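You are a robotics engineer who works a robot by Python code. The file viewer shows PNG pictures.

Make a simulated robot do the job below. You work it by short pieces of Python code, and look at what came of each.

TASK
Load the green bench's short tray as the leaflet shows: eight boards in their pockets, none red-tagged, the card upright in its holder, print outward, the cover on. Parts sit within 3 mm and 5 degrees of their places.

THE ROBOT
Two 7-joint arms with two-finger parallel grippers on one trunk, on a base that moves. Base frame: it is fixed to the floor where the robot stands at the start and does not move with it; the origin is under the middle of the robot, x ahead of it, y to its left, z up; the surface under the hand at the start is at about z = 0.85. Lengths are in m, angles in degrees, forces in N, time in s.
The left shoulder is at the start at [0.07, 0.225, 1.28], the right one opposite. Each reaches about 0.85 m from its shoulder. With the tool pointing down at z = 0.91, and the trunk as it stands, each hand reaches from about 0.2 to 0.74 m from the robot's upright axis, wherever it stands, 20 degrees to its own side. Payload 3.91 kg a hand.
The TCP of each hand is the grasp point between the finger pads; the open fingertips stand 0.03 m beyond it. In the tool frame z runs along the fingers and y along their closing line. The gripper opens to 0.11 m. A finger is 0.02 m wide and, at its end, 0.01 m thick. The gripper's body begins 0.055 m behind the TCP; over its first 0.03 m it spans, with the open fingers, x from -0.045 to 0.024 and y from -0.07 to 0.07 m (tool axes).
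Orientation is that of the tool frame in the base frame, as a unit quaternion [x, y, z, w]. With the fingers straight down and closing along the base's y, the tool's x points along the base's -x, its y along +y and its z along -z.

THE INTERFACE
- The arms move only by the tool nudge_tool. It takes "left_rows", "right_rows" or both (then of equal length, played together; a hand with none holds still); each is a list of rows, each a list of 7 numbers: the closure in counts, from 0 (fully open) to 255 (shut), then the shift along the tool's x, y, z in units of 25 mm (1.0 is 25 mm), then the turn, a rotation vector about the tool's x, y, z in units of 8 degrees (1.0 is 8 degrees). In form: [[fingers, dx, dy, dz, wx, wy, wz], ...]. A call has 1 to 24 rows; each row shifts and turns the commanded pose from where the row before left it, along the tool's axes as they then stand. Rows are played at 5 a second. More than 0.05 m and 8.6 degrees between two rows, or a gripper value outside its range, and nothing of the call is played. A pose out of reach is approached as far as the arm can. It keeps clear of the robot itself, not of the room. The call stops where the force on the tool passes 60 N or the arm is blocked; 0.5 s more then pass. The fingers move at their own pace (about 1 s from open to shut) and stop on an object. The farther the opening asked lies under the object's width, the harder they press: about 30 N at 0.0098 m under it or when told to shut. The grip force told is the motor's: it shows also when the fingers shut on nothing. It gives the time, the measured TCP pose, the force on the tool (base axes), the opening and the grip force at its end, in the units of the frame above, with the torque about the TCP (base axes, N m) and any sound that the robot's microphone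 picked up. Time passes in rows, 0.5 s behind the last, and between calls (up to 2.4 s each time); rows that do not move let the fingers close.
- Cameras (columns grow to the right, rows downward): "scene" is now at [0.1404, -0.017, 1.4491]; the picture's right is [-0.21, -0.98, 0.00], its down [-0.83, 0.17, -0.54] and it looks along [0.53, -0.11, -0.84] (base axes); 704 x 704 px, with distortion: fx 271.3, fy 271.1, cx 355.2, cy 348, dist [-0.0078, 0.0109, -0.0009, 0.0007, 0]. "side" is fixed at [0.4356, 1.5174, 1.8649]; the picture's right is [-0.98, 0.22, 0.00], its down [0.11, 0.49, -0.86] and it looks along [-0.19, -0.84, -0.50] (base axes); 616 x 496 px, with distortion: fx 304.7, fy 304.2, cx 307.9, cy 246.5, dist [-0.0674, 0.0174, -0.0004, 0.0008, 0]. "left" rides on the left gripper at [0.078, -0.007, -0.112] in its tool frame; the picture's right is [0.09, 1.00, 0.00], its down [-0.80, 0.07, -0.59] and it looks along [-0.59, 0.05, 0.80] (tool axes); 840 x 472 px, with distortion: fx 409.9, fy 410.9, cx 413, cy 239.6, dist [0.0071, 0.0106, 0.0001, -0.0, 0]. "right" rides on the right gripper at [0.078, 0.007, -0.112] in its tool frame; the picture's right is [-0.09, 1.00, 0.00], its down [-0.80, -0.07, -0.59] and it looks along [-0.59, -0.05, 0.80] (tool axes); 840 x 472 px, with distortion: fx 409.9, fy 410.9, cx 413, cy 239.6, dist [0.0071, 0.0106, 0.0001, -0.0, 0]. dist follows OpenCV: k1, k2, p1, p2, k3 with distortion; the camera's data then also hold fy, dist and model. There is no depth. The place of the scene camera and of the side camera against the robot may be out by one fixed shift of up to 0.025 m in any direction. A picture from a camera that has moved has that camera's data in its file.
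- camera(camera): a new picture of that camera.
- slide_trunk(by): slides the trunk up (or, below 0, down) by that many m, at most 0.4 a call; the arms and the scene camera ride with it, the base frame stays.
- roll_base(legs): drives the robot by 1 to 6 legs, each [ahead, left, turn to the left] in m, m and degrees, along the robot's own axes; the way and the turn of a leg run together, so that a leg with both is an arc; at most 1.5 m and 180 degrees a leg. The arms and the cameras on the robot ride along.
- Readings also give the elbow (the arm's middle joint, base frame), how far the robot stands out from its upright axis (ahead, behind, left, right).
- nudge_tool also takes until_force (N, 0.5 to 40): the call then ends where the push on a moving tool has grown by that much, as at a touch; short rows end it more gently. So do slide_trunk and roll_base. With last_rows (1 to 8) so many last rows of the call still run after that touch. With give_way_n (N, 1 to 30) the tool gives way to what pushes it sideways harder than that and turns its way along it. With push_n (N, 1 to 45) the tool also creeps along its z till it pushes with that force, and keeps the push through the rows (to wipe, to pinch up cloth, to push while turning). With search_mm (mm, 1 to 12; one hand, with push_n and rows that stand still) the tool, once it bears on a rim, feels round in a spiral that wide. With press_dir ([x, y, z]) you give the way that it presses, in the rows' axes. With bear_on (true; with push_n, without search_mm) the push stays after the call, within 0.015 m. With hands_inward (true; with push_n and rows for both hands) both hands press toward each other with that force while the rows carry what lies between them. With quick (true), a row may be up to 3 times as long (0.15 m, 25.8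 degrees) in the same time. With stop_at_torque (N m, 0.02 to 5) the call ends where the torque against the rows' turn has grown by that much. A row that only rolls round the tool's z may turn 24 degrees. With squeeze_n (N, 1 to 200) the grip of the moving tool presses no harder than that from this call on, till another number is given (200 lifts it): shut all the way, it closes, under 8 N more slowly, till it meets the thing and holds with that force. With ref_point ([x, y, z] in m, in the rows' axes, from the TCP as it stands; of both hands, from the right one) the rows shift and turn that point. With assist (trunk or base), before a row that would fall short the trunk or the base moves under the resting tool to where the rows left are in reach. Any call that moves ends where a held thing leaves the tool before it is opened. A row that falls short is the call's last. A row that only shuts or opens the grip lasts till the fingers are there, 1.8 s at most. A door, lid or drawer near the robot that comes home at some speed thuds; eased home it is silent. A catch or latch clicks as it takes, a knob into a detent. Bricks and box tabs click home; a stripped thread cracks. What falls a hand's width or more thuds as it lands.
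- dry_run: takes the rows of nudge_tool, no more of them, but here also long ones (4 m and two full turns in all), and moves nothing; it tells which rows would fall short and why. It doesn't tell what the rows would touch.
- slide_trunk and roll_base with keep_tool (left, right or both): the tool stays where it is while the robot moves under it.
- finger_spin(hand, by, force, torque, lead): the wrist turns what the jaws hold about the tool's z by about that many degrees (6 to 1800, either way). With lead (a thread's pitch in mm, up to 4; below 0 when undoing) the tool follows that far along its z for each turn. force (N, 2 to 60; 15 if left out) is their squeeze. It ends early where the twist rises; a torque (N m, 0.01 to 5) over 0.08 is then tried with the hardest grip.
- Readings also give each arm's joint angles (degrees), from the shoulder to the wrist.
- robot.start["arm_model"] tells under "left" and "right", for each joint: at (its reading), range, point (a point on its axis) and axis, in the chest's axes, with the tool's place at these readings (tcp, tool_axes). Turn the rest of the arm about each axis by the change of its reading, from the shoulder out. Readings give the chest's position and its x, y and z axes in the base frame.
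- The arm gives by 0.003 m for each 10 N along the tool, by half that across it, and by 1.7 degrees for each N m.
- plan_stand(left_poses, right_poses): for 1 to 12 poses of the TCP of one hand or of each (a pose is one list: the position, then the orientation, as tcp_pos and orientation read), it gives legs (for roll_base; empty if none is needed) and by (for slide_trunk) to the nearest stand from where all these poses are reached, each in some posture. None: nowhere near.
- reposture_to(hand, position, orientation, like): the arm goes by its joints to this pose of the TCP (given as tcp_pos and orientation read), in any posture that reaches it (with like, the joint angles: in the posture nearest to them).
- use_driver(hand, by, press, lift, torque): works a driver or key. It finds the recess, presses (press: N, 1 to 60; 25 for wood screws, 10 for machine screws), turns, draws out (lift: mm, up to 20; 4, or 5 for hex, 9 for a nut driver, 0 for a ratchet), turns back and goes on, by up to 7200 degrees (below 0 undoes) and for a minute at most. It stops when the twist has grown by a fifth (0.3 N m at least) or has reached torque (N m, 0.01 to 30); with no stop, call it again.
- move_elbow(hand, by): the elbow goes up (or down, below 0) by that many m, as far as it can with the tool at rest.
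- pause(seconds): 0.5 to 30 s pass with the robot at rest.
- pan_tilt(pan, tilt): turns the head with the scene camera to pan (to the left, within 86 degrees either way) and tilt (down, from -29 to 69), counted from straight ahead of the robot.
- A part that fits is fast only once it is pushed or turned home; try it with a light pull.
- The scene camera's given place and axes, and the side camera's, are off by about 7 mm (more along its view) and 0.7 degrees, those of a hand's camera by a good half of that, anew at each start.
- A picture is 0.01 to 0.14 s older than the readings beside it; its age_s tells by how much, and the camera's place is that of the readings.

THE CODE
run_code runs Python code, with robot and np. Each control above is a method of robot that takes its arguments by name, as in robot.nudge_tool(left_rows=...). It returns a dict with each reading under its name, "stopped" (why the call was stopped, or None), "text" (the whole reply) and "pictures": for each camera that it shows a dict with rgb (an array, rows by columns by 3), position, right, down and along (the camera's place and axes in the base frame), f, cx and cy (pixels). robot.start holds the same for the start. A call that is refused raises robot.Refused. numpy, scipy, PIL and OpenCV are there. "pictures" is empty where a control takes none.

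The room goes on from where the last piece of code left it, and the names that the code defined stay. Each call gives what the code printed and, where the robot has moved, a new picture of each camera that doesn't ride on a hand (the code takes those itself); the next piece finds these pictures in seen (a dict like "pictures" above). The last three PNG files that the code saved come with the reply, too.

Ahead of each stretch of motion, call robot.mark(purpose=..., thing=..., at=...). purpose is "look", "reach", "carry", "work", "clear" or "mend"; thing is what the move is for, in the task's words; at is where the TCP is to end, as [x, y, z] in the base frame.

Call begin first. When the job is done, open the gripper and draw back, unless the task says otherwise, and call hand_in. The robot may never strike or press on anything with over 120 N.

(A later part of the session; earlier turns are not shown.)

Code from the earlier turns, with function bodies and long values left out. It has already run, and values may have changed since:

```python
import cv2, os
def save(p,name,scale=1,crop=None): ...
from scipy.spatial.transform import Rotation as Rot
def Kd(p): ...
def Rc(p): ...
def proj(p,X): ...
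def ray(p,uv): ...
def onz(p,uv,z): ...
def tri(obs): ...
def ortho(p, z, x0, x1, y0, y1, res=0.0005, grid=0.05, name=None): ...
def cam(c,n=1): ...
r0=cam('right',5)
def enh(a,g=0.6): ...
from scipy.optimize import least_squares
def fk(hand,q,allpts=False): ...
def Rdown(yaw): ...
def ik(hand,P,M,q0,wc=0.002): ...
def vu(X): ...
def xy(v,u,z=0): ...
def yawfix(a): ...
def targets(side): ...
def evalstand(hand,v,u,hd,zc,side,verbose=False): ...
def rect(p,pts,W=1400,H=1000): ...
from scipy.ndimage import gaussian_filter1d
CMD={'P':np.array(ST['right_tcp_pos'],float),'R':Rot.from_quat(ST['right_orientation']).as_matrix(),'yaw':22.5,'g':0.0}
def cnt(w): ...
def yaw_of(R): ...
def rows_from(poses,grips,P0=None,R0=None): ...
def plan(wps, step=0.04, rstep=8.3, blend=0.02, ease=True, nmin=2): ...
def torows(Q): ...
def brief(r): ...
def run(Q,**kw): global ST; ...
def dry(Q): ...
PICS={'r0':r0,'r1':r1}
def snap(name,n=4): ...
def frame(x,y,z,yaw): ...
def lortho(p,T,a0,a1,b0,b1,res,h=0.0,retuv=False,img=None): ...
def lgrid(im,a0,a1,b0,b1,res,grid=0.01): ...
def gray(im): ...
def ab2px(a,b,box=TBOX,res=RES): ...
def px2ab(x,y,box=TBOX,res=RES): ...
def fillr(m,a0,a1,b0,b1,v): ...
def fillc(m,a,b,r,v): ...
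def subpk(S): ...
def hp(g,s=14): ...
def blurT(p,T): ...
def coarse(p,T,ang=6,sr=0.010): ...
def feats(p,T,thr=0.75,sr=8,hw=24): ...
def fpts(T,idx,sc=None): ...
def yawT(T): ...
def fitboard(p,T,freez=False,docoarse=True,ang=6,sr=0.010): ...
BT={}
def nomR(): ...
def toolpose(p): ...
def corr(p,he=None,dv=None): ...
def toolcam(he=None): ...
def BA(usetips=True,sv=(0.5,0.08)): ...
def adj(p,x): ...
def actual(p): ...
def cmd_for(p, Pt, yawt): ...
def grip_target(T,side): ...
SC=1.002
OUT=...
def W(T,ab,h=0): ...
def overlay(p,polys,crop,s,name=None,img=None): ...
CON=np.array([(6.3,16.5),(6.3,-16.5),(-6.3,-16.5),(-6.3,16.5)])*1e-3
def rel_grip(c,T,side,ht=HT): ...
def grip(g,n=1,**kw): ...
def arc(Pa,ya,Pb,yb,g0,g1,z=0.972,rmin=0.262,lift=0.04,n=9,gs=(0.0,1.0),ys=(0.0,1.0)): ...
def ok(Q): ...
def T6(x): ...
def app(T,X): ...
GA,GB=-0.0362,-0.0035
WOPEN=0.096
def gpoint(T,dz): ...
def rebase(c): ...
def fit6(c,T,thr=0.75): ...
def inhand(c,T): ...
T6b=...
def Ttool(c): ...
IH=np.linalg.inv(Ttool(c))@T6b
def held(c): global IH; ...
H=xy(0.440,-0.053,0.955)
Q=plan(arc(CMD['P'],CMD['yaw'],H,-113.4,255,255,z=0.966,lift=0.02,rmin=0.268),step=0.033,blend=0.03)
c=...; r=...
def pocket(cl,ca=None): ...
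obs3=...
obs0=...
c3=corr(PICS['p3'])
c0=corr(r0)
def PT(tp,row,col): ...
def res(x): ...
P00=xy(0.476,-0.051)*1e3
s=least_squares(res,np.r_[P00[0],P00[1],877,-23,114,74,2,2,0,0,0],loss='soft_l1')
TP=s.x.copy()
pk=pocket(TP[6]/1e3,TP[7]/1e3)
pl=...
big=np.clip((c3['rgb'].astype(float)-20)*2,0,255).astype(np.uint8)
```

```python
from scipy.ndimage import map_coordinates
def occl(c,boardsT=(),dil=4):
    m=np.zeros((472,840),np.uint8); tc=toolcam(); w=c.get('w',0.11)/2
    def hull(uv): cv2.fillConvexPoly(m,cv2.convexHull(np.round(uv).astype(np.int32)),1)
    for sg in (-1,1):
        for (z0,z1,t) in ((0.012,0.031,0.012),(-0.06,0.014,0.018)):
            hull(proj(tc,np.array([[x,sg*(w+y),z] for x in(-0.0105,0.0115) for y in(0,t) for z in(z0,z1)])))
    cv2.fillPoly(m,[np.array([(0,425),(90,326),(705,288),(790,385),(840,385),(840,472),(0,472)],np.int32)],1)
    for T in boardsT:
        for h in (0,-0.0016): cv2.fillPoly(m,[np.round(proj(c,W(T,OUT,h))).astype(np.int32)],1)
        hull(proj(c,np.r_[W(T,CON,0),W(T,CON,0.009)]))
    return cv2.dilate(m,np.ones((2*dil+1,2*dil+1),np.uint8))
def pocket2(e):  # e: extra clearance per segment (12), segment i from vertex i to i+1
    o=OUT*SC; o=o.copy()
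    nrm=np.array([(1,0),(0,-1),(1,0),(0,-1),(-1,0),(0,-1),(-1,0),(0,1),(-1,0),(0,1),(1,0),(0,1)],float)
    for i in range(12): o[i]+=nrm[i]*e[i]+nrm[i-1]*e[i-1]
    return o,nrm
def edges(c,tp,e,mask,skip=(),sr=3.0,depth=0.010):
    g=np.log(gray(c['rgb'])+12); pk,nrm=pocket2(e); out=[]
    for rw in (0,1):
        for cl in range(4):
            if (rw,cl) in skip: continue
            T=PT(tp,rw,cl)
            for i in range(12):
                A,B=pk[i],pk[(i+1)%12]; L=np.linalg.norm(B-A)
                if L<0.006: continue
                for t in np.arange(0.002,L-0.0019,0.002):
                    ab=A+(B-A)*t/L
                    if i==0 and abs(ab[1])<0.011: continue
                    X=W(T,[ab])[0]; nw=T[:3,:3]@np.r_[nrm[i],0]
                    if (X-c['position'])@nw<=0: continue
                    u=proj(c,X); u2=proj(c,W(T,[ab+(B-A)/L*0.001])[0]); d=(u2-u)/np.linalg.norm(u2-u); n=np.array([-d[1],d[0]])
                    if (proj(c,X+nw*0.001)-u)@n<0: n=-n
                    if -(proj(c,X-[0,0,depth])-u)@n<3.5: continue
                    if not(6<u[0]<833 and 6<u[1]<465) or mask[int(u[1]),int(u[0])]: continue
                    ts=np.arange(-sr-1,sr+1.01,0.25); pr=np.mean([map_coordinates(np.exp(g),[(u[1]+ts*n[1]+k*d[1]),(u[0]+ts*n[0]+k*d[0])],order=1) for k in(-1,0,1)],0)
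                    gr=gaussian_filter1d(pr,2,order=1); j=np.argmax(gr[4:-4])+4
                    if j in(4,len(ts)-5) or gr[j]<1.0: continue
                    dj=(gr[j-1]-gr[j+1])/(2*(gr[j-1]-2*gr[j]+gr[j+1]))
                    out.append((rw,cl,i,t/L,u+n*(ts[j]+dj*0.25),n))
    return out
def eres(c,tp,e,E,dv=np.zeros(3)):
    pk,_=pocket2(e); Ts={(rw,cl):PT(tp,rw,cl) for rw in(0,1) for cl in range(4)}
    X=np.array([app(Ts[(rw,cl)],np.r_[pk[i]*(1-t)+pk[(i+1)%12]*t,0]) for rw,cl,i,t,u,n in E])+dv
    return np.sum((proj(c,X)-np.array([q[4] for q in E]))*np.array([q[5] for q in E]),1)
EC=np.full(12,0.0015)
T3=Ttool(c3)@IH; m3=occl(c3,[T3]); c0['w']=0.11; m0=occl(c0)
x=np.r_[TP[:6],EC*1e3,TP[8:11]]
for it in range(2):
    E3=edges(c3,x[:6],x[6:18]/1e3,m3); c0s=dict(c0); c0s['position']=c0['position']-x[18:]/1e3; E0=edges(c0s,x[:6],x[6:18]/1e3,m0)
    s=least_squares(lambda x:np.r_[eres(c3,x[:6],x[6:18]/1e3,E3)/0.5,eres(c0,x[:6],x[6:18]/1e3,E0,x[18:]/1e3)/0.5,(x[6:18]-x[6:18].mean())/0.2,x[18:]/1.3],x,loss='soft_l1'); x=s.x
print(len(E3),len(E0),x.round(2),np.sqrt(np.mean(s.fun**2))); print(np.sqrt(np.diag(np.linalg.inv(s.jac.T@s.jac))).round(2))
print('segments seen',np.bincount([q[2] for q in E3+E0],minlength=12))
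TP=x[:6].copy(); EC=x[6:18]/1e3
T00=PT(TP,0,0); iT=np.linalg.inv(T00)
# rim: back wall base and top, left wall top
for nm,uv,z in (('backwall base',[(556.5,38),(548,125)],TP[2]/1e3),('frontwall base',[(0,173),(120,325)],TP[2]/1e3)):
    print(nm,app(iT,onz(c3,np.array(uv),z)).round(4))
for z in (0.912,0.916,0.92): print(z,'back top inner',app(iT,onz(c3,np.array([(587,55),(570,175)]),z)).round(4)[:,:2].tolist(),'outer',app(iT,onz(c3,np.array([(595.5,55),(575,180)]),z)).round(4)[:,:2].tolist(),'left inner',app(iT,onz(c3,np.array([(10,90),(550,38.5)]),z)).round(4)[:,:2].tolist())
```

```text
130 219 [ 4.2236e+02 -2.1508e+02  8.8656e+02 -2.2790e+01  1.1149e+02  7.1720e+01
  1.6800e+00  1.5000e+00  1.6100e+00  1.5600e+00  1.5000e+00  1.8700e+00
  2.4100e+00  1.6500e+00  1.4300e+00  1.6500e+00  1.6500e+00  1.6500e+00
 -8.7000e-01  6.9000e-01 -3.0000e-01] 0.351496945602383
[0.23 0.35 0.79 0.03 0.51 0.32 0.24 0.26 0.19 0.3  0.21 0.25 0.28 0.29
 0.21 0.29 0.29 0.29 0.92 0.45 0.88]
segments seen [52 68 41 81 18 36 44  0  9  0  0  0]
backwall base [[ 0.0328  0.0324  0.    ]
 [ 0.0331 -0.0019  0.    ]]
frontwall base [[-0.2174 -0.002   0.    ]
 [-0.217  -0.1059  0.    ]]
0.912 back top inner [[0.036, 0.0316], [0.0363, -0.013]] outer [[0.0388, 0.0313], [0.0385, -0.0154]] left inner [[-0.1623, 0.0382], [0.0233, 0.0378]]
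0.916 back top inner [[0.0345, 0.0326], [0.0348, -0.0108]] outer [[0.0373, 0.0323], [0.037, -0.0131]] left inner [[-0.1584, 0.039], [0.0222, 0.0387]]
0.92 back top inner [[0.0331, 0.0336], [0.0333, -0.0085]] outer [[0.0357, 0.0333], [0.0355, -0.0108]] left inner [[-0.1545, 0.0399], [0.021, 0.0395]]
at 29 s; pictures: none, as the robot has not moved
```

```python
FILLED={}
def fittray(c,Th=None,freez=False,sr=(6,3),verbose=True):
    bt=([Th] if Th is not None else [])
    m=occl(c,bt); tp=TP.copy()
    # start from the best coarse shift
    best=None
    for dx in (-2.5,0,2.5):
        for dy in (-2.5,0,2.5):
            t=TP.copy(); t[0]+=dx; t[1]+=dy; E=edges(c,t,EC,m,skip=FILLED.keys(),sr=4)
            if best is None or len(E)>best[0]: best=(len(E),t,E)
    tp=best[1]; E=best[2]
    for it in range(3):
        if it: E=edges(c,tp,EC,m,skip=FILLED.keys(),sr=3)
        s=least_squares(lambda x:np.r_[eres(c,np.r_[x,TP[4:6]],EC,E)/0.4,(x[2]-TP[2])/1.2,(x[3]-TP[3])/0.3,(x[:2]-TP[:2])/3],tp[:4],loss='soft_l1'); tp[:4]=s.x
    if verbose: print('tray',tp[:4].round(2),'n',len(E),'rms px',round(0.4*np.sqrt(np.mean(s.fun**2)),2),'sd',np.sqrt(np.diag(np.linalg.inv(s.jac.T@s.jac))).round(2))
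    return tp
def place_err(c,Th,tp,rw,cl):
    Tp=PT(tp,rw,cl)@frame(0,-0.00015,0,0)
    d=app(Tp,[GA,GB,0])-app(Th,[GA,GB,0]); dy=yawfix(yawT(Tp)-yawT(Th)); tip=c['P'][2]-0.03-tp[2]/1e3
    print('need a,b mm',(Tp[:3,:3].T@d*1e3)[:2].round(2),'yaw',round(dy,2),'tips over insert',round(tip*1e3,1),'board over',round(-d[2]*1e3,1))
    return d,dy,tip
tp=fittray(c3,T3); d,dy,tip=place_err(c3,T3,tp,0,0)
rebase(c3); G=CMD['P']+[d[0],d[1],-(tip-0.005)]
Q=plan([(G+[0,0,0.018],CMD['yaw']+dy,255),(G,CMD['yaw']+dy,255)],step=0.010,blend=0.004)
r=run(Q,until_force=3)
c=corr(snap('p4',5)); Th=held(c); tp=fittray(c,Th); d,dy,tip=place_err(c,Th,tp,0,0)
def showtray(c,tp,name='a.png',crop=(200,60,640,330),s=4):
    pk,_=pocket2(EC); big=np.clip(255*((c['rgb'].astype(float)-15).clip(0)/200)**0.7,0,255).astype(np.uint8)
    overlay(c,[(W(PT(tp,rw,cl),pk),(255,0,0)) for rw in (0,1) for cl in range(4) if 0<proj(c,W(PT(tp,rw,cl),[(GA,GB)]))[0][1]<400],crop,s,name,big)
showtray(c,tp)
```

```text
tray [ 422.33 -215.16  886.54  -22.82] n 130 rms px 0.13 sd [0.06 0.08 0.07 0.03]
need a,b mm [-7.59  2.74] yaw 0.02 tips over insert 36.3 board over 43.5
t 31.0 stop None tcp [0.3872, -0.2047, 0.9223] q [0.835, 0.551, -0.001, -0.002] F [0.0, -0.3, 0.0] w 0.0872 gf 11.3 J [63.1, 132.3, -117.4, 120.5, -39.8, -5.4, -153.5]
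    ["right joints allow a turn about the tool's z of: [330.0, -20.0]"]
in hand mm [-0.08  0.16 22.79] yaw-rel 90.39 pitch,roll [0.14 0.34]
   n 19 rms 0.21
tray [ 421.92 -216.52  887.2   -22.7 ] n 57 rms px 0.17 sd [0.08 0.19 0.06 0.06]
need a,b mm [-0.83 -0.64] yaw 0.03 tips over insert 5.3 board over 12.5
at 31 s; pictures: scene, side, a.png
```

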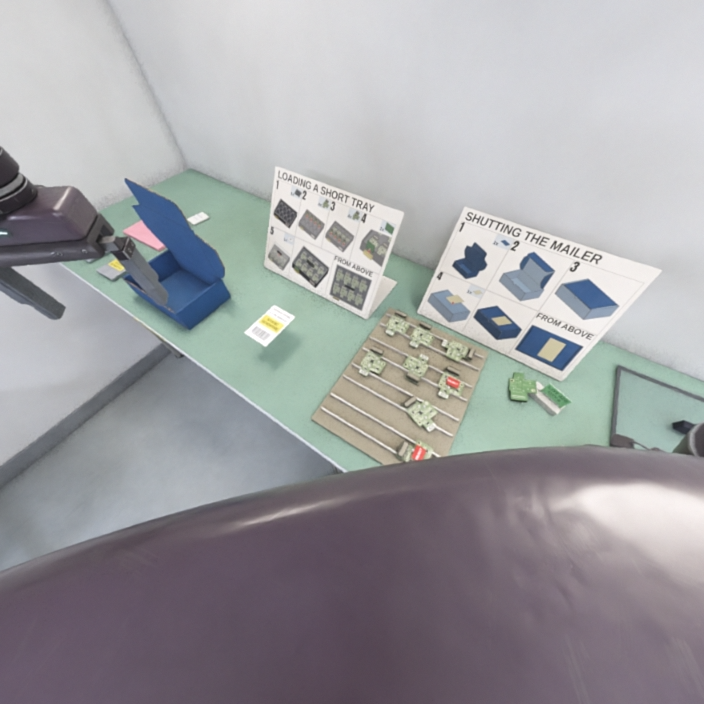

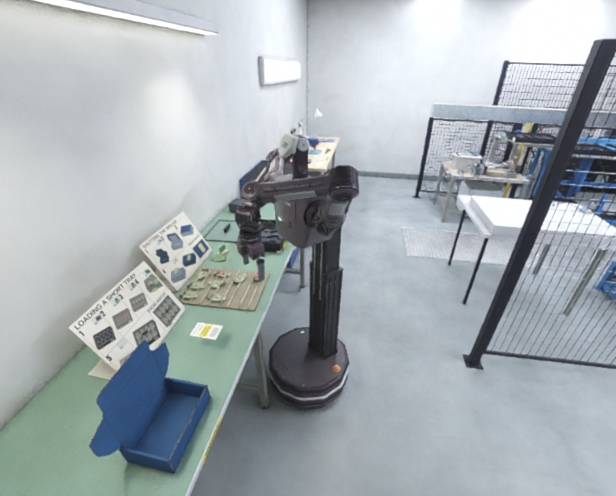

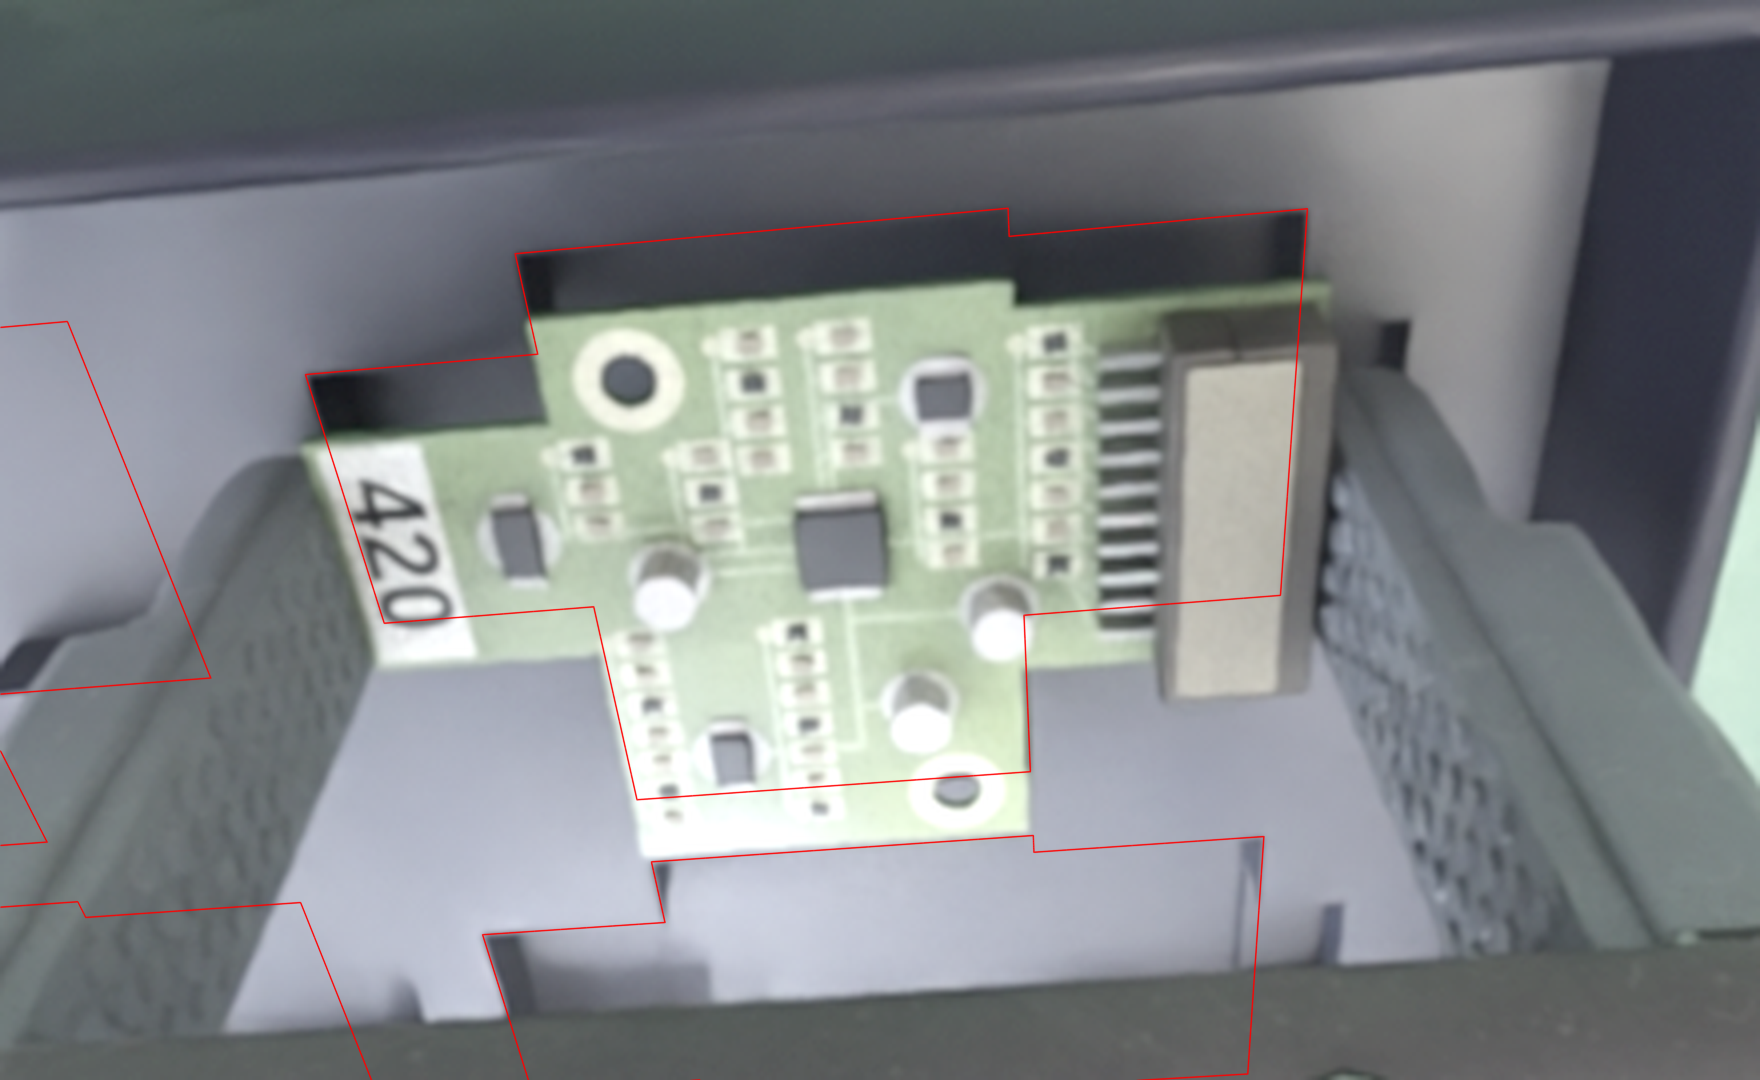

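```python
rebase(c); G=CMD['P']+[d[0],d[1],0]
Q=np.array([np.r_[G+[0,0,-z],CMD['yaw']+dy,255] for z in (0.002,0.0035,0.0045,0.0055,0.0065,0.0075,0.0085)])
r=run(Q,until_force=2)
c=corr(snap('p5',5)); Th=held(c); tp=fittray(c,Th); d,dy,tip=place_err(c,Th,tp,0,0); showtray(c,tp)
```

```text
t 32.5 stop stopped in row 5 (right hand): the force on the tool changed by as much as was asked; the commanded pose now lies on the row's line, as far along as the tool got tcp [0.3864, -0.2041, 0.9182] q [0.835, 0.55, 0.001, 0.003] F [0.0, -0.4, -0.9] w 0.0872 gf 11.5 J [63.2, 132.2, -118.6, 120.6, -38.3, -6.3, -153.8]
    ["right joints allow a turn about the tool's z of: [330.0, -20.0]", "stopped in row 5 (right hand): the force on the tool changed by as much as was asked; the commanded pose now lies on the row's line, as far along as the tool got"]
in hand mm [-0.07  0.17 22.79] yaw-rel 90.39 pitch,roll [-0.56  0.31]
   n 19 rms 0.21
tray [ 422.6  -215.59  884.94  -22.82] n 46 rms px 0.2 sd [0.09 0.25 0.07 0.09]
need a,b mm [ 0.37 -0.41] yaw -0.02 tips over insert 1.8 board over 9.0
at 32 s; pictures: scene, side, a.png
```

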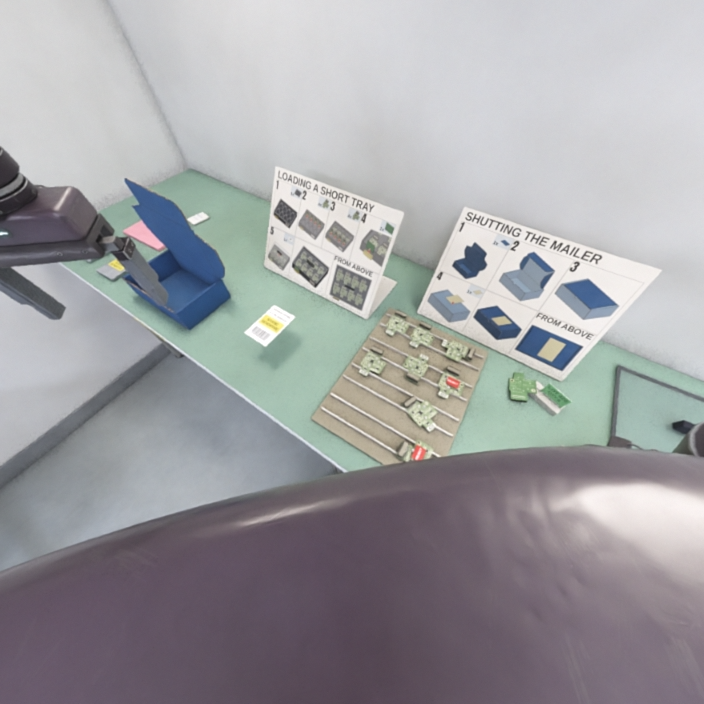

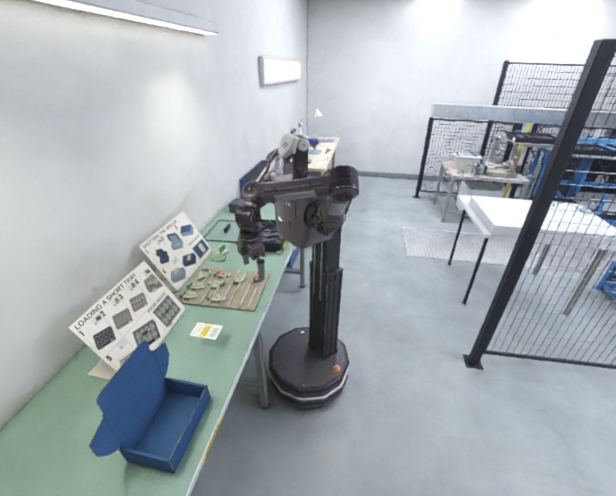

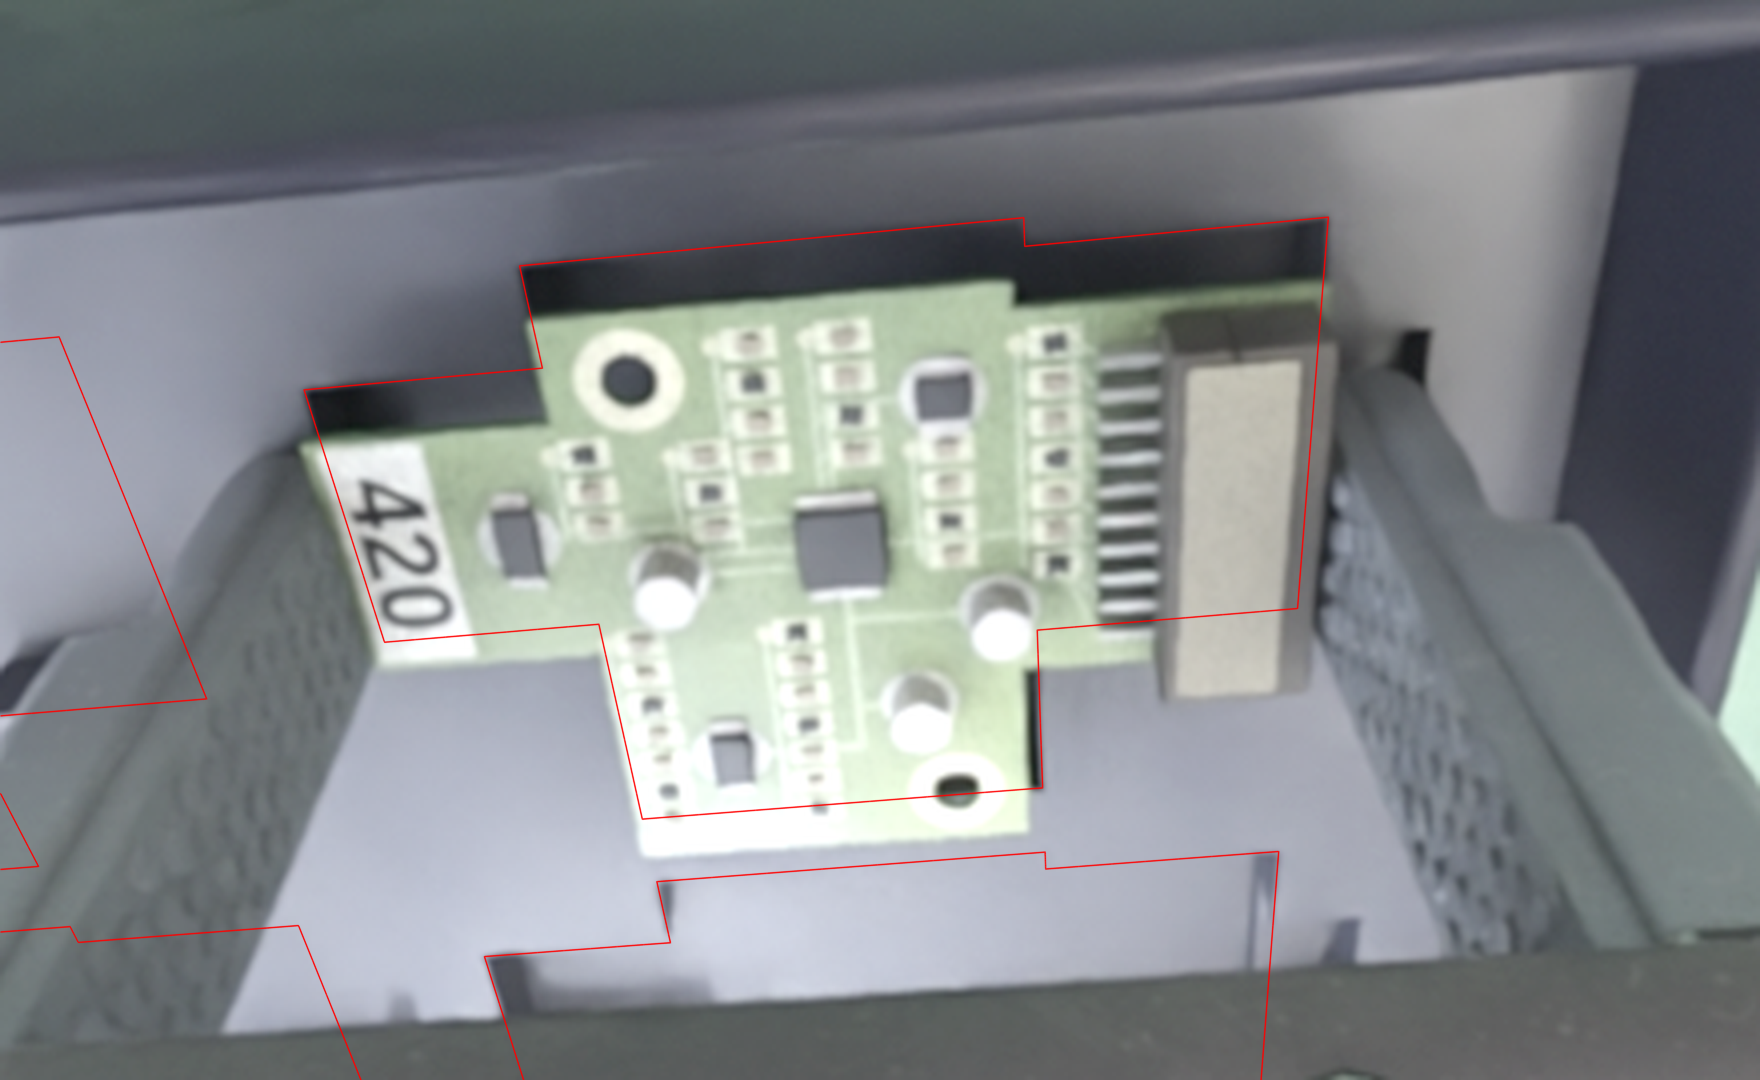

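```python
robot.mark(purpose='clear',thing='board 2',at=[float(x) for x in CMD['P']])
r=grip(cnt(0.093))
c=corr(snap('p6',5)); tp=fittray(c,Th)
def seated(c,tp,rw,cl):
    T0=PT(tp,rw,cl)@frame(0,0,-0.0085,0); T,F,e=fitboard(c,T0,freez=True,ang=3,sr=0.005)
    if T is None: print('no fit'); return None
    T,n,e=fit6(c,T); D=np.linalg.inv(PT(tp,rw,cl))@T
    print('seat',(rw,cl),'a,b,z mm',((app(D,[GA,GB,0])-[GA,GB,0])*1e3).round(2),'yaw,pitch,roll',Rot.from_matrix(D[:3,:3]).as_euler('ZYX',degrees=True).round(2),'n',n,round(e,2)); return T
Ts=seated(c,tp,0,0); save(c,'a.png',4,(200,60,640,330))
```

```text
t 33.6 stop None tcp [0.3865, -0.2053, 0.9189] q [0.835, 0.55, 0.001, 0.002] F [-1.4, -0.5, 0.3] w 0.0973 gf 0.1 J [63.1, 131.9, -118.4, 120.4, -38.6, -6.1, -153.6]
    ["right joints allow a turn about the tool's z of: [330.0, -20.0]"]
tray [ 422.03 -214.68  884.74  -22.73] n 43 rms px 0.21 sd [0.09 0.24 0.07 0.08]
seat (0, 0) a,b,z mm [-0.62  0.31 -9.96] yaw,pitch,roll [-0.15  0.66  0.04] n 17 0.19
at 34 s; pictures: scene, side, a.png
```

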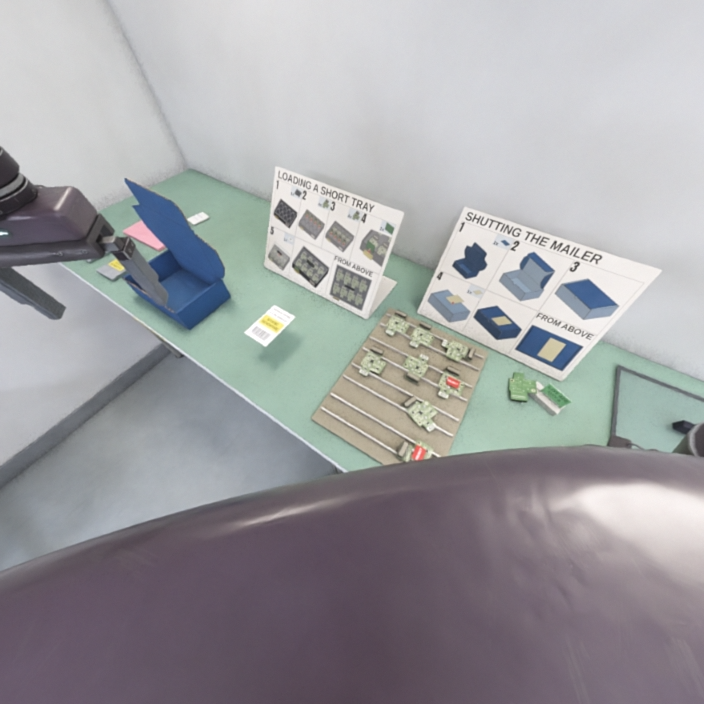

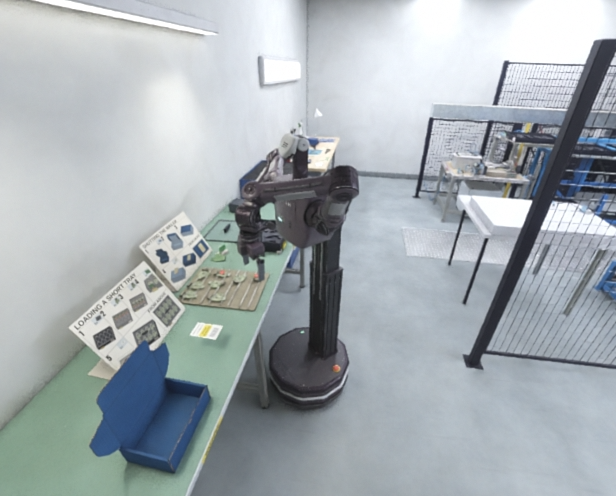

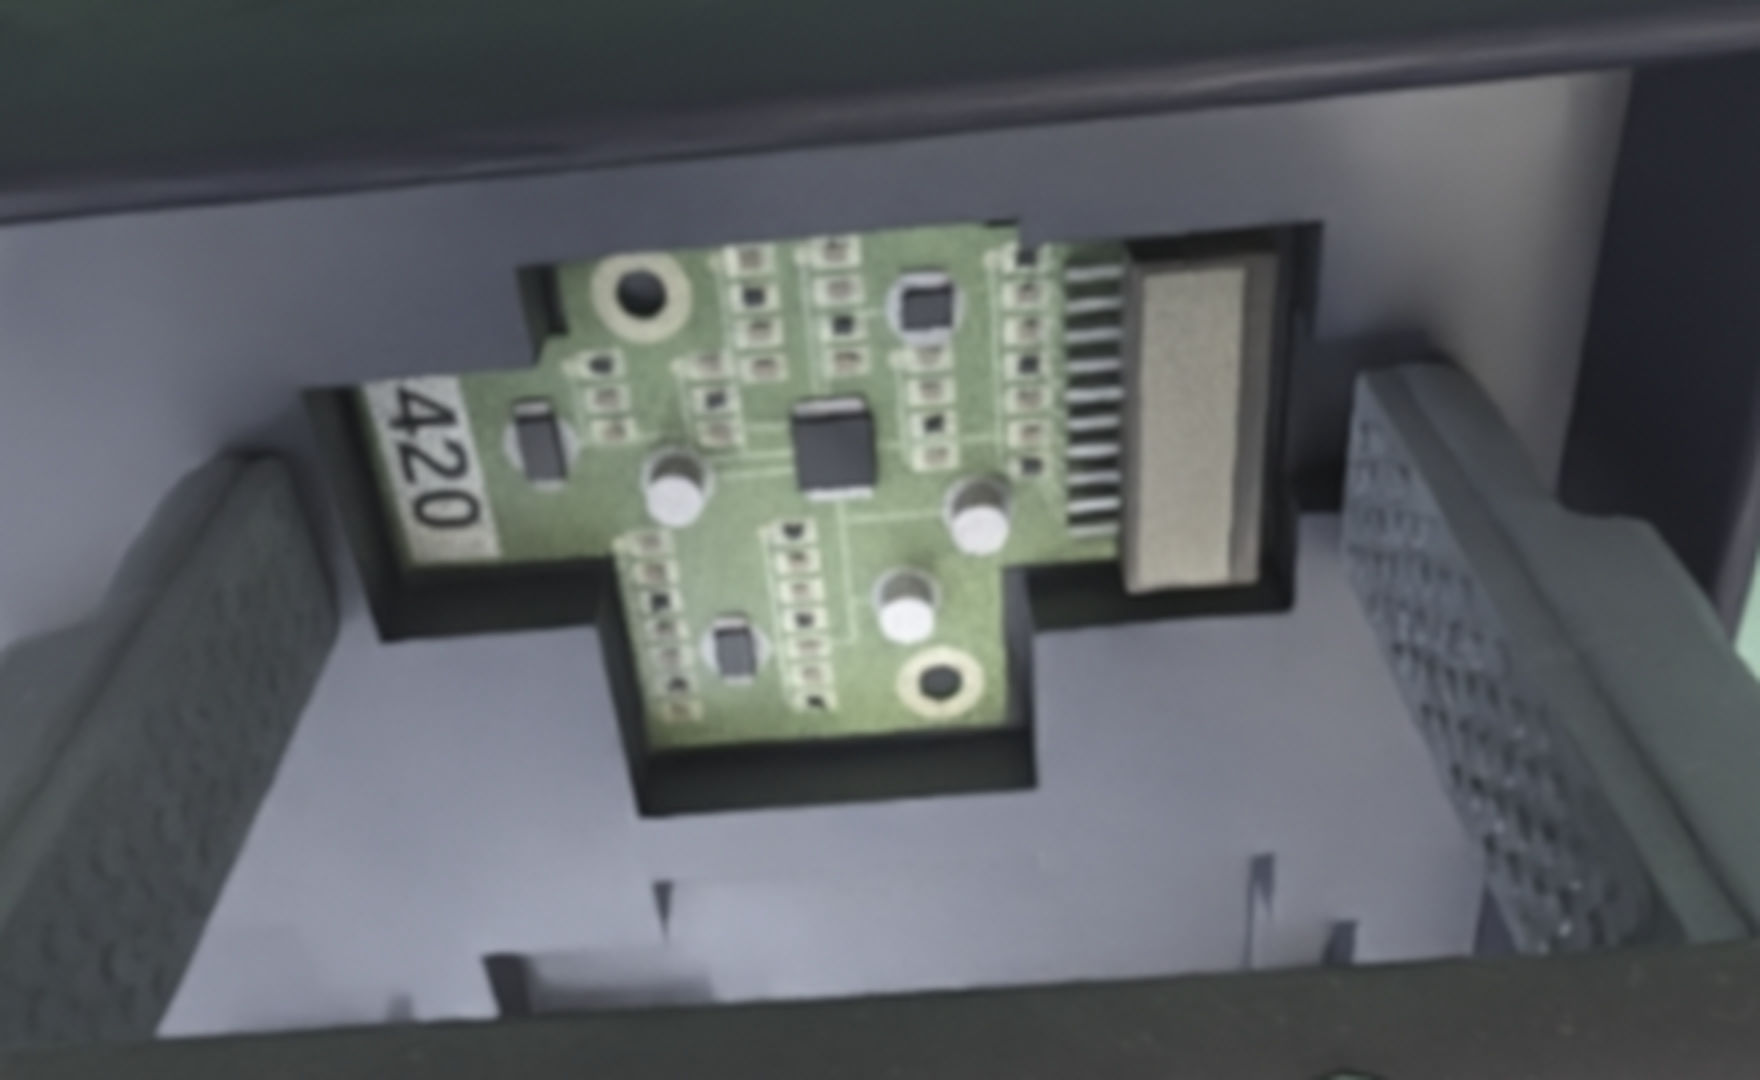

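```python
FILLED[(0,0)]=Ts
ZC=0.982
def near_yaw(y,ref): return ref+yawfix(y-ref)
def arc2(Pb,yb,g1,up,down,rmin=0.268,gs=(0.0,0.7),z=ZC,ys=(0.0,1.0)):
    Pa=CMD['P']; A=Pa.copy(); A[2]=max(Pa[2]+up,Pa[2]); B=np.array(Pb,float); B[2]+=down
    w=arc(A,CMD['yaw'],B,yb,CMD['g'],g1,z=z,rmin=rmin,lift=0,n=11,gs=gs,ys=ys)
    return ([(A,CMD['yaw'],CMD['g'])] if up>0 else [])+w+[(np.array(Pb,float),yb,g1)]
def approach(b,yaw,name,ff=(0.001,-0.0015,0.0),up=0.055,ys=(0,1.0)):
    H=gpoint(BT[b],0.014)+ff
    Q=plan(arc2(H,yaw,cnt(WOPEN),up,0.03,ys=ys),blend=0.03)
    if not ok(Q): return None
    robot.mark(purpose='reach',thing=name,at=[float(H[0]),float(H[1]),0.889])
    run(Q); c=corr(snap('ap_'+b))
    T,F,e=fitboard(c,BT[b],freez=True,ang=3,sr=0.008); BT[b]=T
    print(b,T[:3,3].round(4),round(yawT(T),2),len(F),round(e,2),'off',((gpoint(T,0.014)-c['P'])*1e3).round(1),'yaw off',round(yawfix(yawT(T)*2+180-2*yaw_of(c['Rt']))/2,2)); save(c,'a.png',2)
    return c
def take(c,b,depth=0.0063,wopen=0.094):
    global IH
    T=BT[b]; rebase(c); G=gpoint(T,-depth); yg=CMD['yaw']+yawfix(yawT(T)*2+180-2*CMD['yaw'])/2
    r=run(plan([(G+[0,0,0.012],yg,CMD['g']),(G,yg,CMD['g'])],step=0.008,blend=0.003),until_force=3.5)
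    if r['stopped']: return False
    r=grip(255,squeeze_n=12)
    c=corr(snap('gr_'+b)); T,F,e=fitboard(c,T,freez=True,ang=1.5,sr=0.005); IH=np.linalg.inv(Ttool(c))@T; held(c); rebase(c); save(c,'b.png',3,(200,60,640,330))
    g=app(IH,[GA,GB,0]); return abs(r['right_width']-0.0872)<0.001 and g[2]<0.0252
rebase(c)
c=approach('B4',near_yaw(yawT(BT['B4'])-90,CMD['yaw']),'board 3')
```

```text
18 rows: every row is in reach
t 38.2 stop None tcp [0.6104, 0.2866, 0.9119] q [0.817, 0.577, -0.002, 0.0] F [-1.2, -0.2, -0.8] w 0.0964 gf 0.1 J [83.5, 32.1, -109.8, 91.9, -66.9, -6.3, -78.4]
    ["right joints allow a turn about the tool's z of: [260.0, -110.0]"]
B4 [0.6431 0.2814 0.8662] -19.71 19 0.22 off [-4.2  1.7 -1. ] yaw off -0.07
at 38 s; pictures: scene, side, a.png
```

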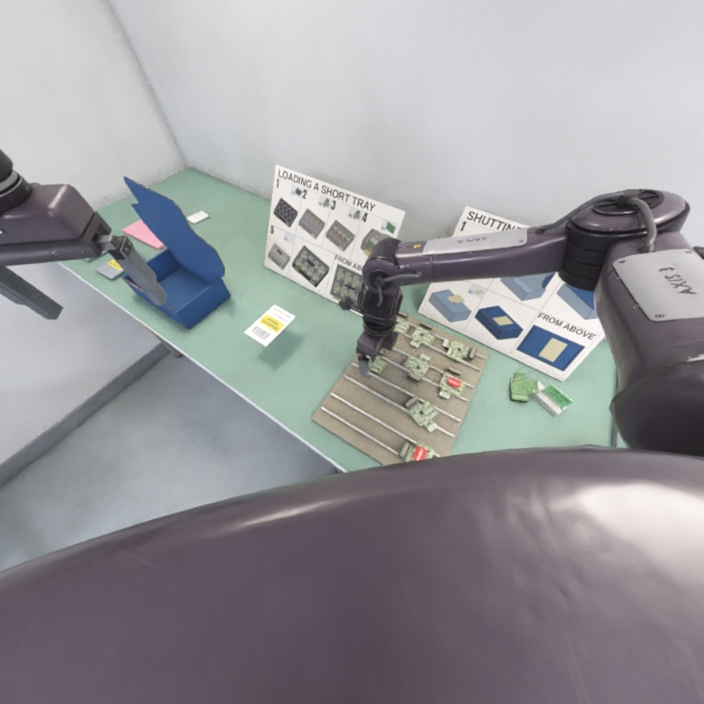

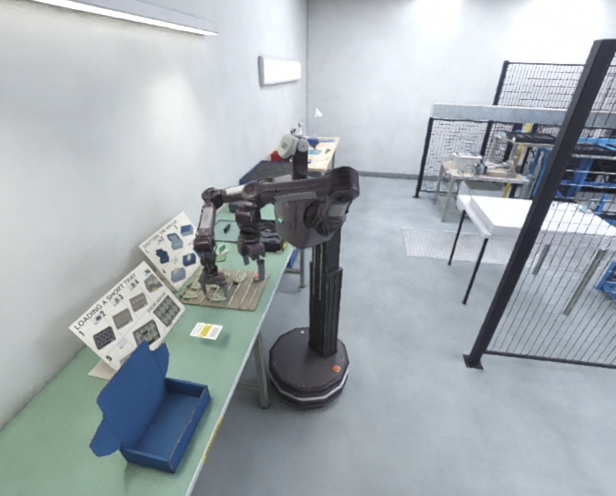

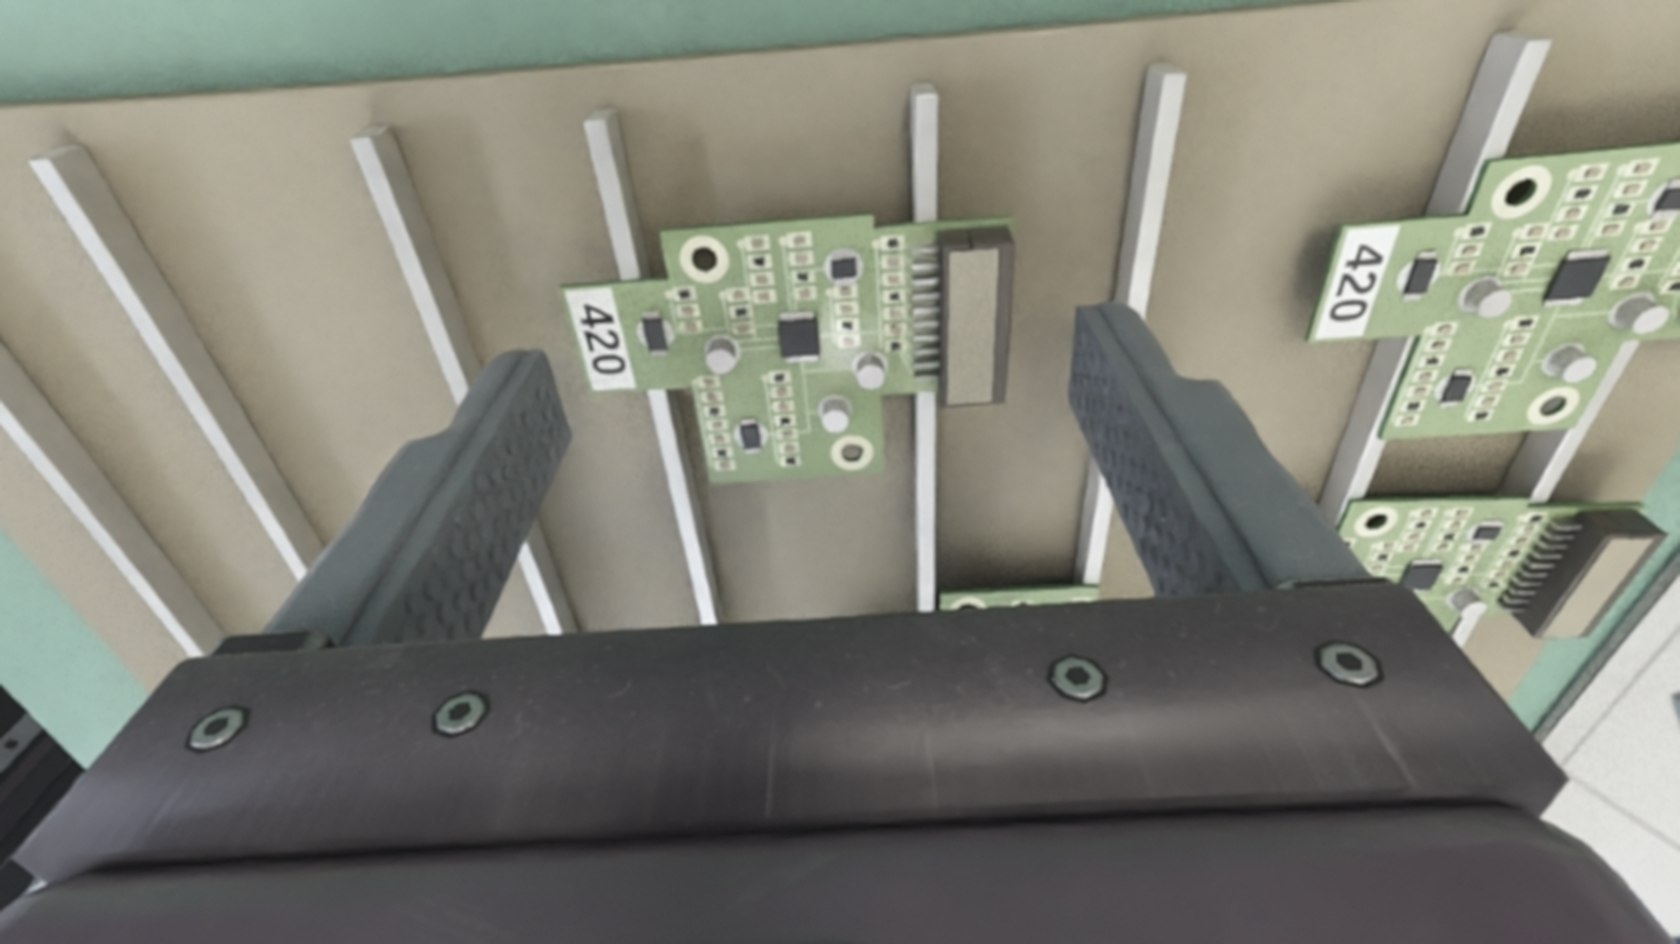

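```python
def pocket_goal(rw,cl,yawref,tip=0.008):
    Tp=PT(TP,rw,cl); Tt=Tp@np.linalg.inv(IH)   # tool pose that lays the held board on the pocket
    y=near_yaw(yaw_of(Tt[:3,:3]),yawref); g=Rdown(y)@app(IH,[GA,GB,0]); P=app(Tp,[GA,GB,0])-g; P[2]=TP[2]/1e3+0.03+tip
    return P,y
def carry(rw,cl,yawref,name,ys=(0,1.0),rmin=0.268,z=ZC):
    global Th,tp,d,dy,tip
    H,y=pocket_goal(rw,cl,yawref)
    Q=plan(arc2(H,y,255,0.03,0.05,ys=ys,rmin=rmin,z=z),step=0.034,blend=0.024)
    # slow the last part down inside the tray
    Q=np.r_[Q[:-1],[(Q[-2]*0.35+Q[-1]*0.65)],Q[-1:]]
    if not ok(Q): return None
    robot.mark(purpose='carry',thing=name,at=[float(H[0]),float(H[1]),0.918])
    r=run(Q)
    if r['stopped']: return None
    c=corr(snap('ca_%d%d'%(rw,cl),4)); Th=held(c); tp=fittray(c,Th); d,dy,tip=place_err(c,Th,tp,rw,cl); showtray(c,tp,'c.png'); return c
def edges(c,tp,e,mask,skip=(),sr=3.0,depth=0.010,shadow=None):
    g=gray(c['rgb']); pk,nrm=pocket2(e); out=[]
    for rw in (0,1):
        for cl in range(4):
            T=PT(tp,rw,cl); full=(rw,cl) in skip
            for i in range(12):
                if full and i in (0,1,11): continue
                A,B=pk[i],pk[(i+1)%12]; L=np.linalg.norm(B-A)
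                if L<0.006: continue
                for t in np.arange(0.002,L-0.0019,0.002):
                    ab=A+(B-A)*t/L
                    if i==0 and abs(ab[1])<0.011: continue
                    X=W(T,[ab])[0]; nw=T[:3,:3]@np.r_[nrm[i],0]; sh=(shadow==(rw,cl))
                    if (X-c['position'])@nw<=0 and not sh: continue
                    u=proj(c,X)
                    if not(6<u[0]<833 and 6<u[1]<465) or mask[int(u[1]),int(u[0])]: continue
                    u2=proj(c,W(T,[ab+(B-A)/L*0.001])[0]); dd=(u2-u)/np.linalg.norm(u2-u); n=np.array([-dd[1],dd[0]])
                    if (proj(c,X+nw*0.001)-u)@n<0: n=-n
                    if -(proj(c,X-[0,0,depth])-u)@n<3.5 and not sh: continue
                    ts=np.arange(-sr-1,sr+1.01,0.25); pr=np.mean([map_coordinates(g,[(u[1]+ts*n[1]+k*dd[1]),(u[0]+ts*n[0]+k*dd[0])],order=1) for k in(-1,0,1)],0)
                    gr=gaussian_filter1d(pr,2,order=1); j=np.argmax(gr[4:-4])+4
                    if j in(4,len(ts)-5) or gr[j]<(0.6 if sh else 1.0): continue
                    dj=(gr[j-1]-gr[j+1])/(2*(gr[j-1]-2*gr[j]+gr[j+1]))
                    out.append((rw,cl,i,t/L,u+n*(ts[j]+dj*0.25),n))
    return out
def fittray(c,Th=None,verbose=True,shadow=None):
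    m=occl(c,[Th] if Th is not None else []); best=None
    for dx,dy in ((0,0),(2,0),(-2,0),(0,2),(0,-2),(1.5,1.5),(-1.5,1.5),(1.5,-1.5),(-1.5,-1.5)):
        t=TP.copy(); t[0]+=dx; t[1]+=dy; E=edges(c,t,EC,m,skip=FILLED.keys(),sr=4)
        if best is None or len(E)>best[0]: best=(len(E),t,E)
    tp=best[1]; E=best[2]
    for it in range(3):
        if it: E=edges(c,tp,EC,m,skip=FILLED.keys(),sr=3,shadow=shadow)
        s=least_squares(lambda x:np.r_[eres(c,np.r_[x,TP[4:6]],EC,E)/0.4,(x[2]-TP[2])/1.2,(x[3]-TP[3])/0.3,(x[:2]-TP[:2])/3],tp[:4],loss='soft_l1'); tp[:4]=s.x
    if verbose: print('tray',tp[:4].round(2),'n',len(E),'rms px',round(0.4*np.sqrt(np.mean(s.fun**2)),2),'sd',np.sqrt(np.diag(np.linalg.inv(s.jac.T@s.jac))).round(2))
    return tp
# play on the pockets' left sides, from the shadowed edges in two earlier pictures
F0=dict(FILLED); FILLED.clear()
for nm in ('p4','p5'):
    cc=corr(PICS[nm]); Tq=Ttool(cc)@IH; t_=fittray(cc,Tq); E=edges(cc,t_,EC,occl(cc,[Tq]),shadow=(0,0))
    for sg in (7,9,11,6,8,0):
        Es=[q for q in E if q[2]==sg and q[:2]==(0,0)]
        if len(Es)>2:
            s_=least_squares(lambda x:eres(cc,t_,EC+np.eye(12)[sg]*x[0]/1e3,Es),[0.]); print(nm,sg,len(Es),round(EC[sg]*1e3+s_.x[0],2))
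FILLED.update(F0)
if take(c,'B4'): c=carry(0,1,-113,'board 3')
```

```text
tray [ 421.92 -216.52  887.2   -22.7 ] n 57 rms px 0.17 sd [0.08 0.19 0.06 0.06]
p4 7 4 1.48
p4 9 11 1.56
p4 11 9 1.77
tray [ 422.6  -215.59  884.94  -22.82] n 46 rms px 0.2 sd [0.09 0.25 0.07 0.09]
p5 7 6 1.82
p5 9 19 1.73
p5 11 11 1.74
t 39.8 stop None tcp [0.6043, 0.2888, 0.8918] q [0.817, 0.577, -0.002, 0.0] F [0.0, -0.1, 0.2] w 0.0964 gf 0.1 J [82.2, 30.5, -112.0, 90.5, -64.0, -7.0, -78.2]
    ["right joints allow a turn about the tool's z of: [260.0, -110.0]"]
t 40.9 stop None tcp [0.605, 0.2882, 0.8913] q [0.817, 0.576, 0.002, 0.003] F [0.8, 0.4, 0.7] w 0.0874 gf 11.1 J [82.2, 30.6, -112.0, 90.9, -64.0, -7.5, -78.0]
    ["right joints allow a turn about the tool's z of: [260.0, -110.0]"]
in hand mm [-0.57  0.18 23.94] yaw-rel 90.46 pitch,roll [0.08 0.04]
   n 19 rms 0.16
24 rows: every row is in reach
t 46.7 stop None tcp [0.3572, -0.2687, 0.9219] q [0.835, 0.55, -0.002, -0.003] F [0.1, -0.5, 0.2] w 0.0874 gf 10.5 J [50.1, 130.9, -118.3, 112.2, -26.8, 5.3, -157.1]
    ["right joints allow a turn about the tool's z of: [340.0, -20.0]"]
in hand mm [-0.53  0.2  24.08] yaw-rel 90.49 pitch,roll [0.93 0.27]
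   n 19 rms 0.19
tray [ 423.12 -213.96  886.51  -22.82] n 129 rms px 0.2 sd [0.04 0.04 0.05 0.02]
need a,b mm [ 1.76 -1.36] yaw -0.04 tips over insert 5.0 board over 10.9
at 47 s; pictures: scene, side, b.png, c.png
```

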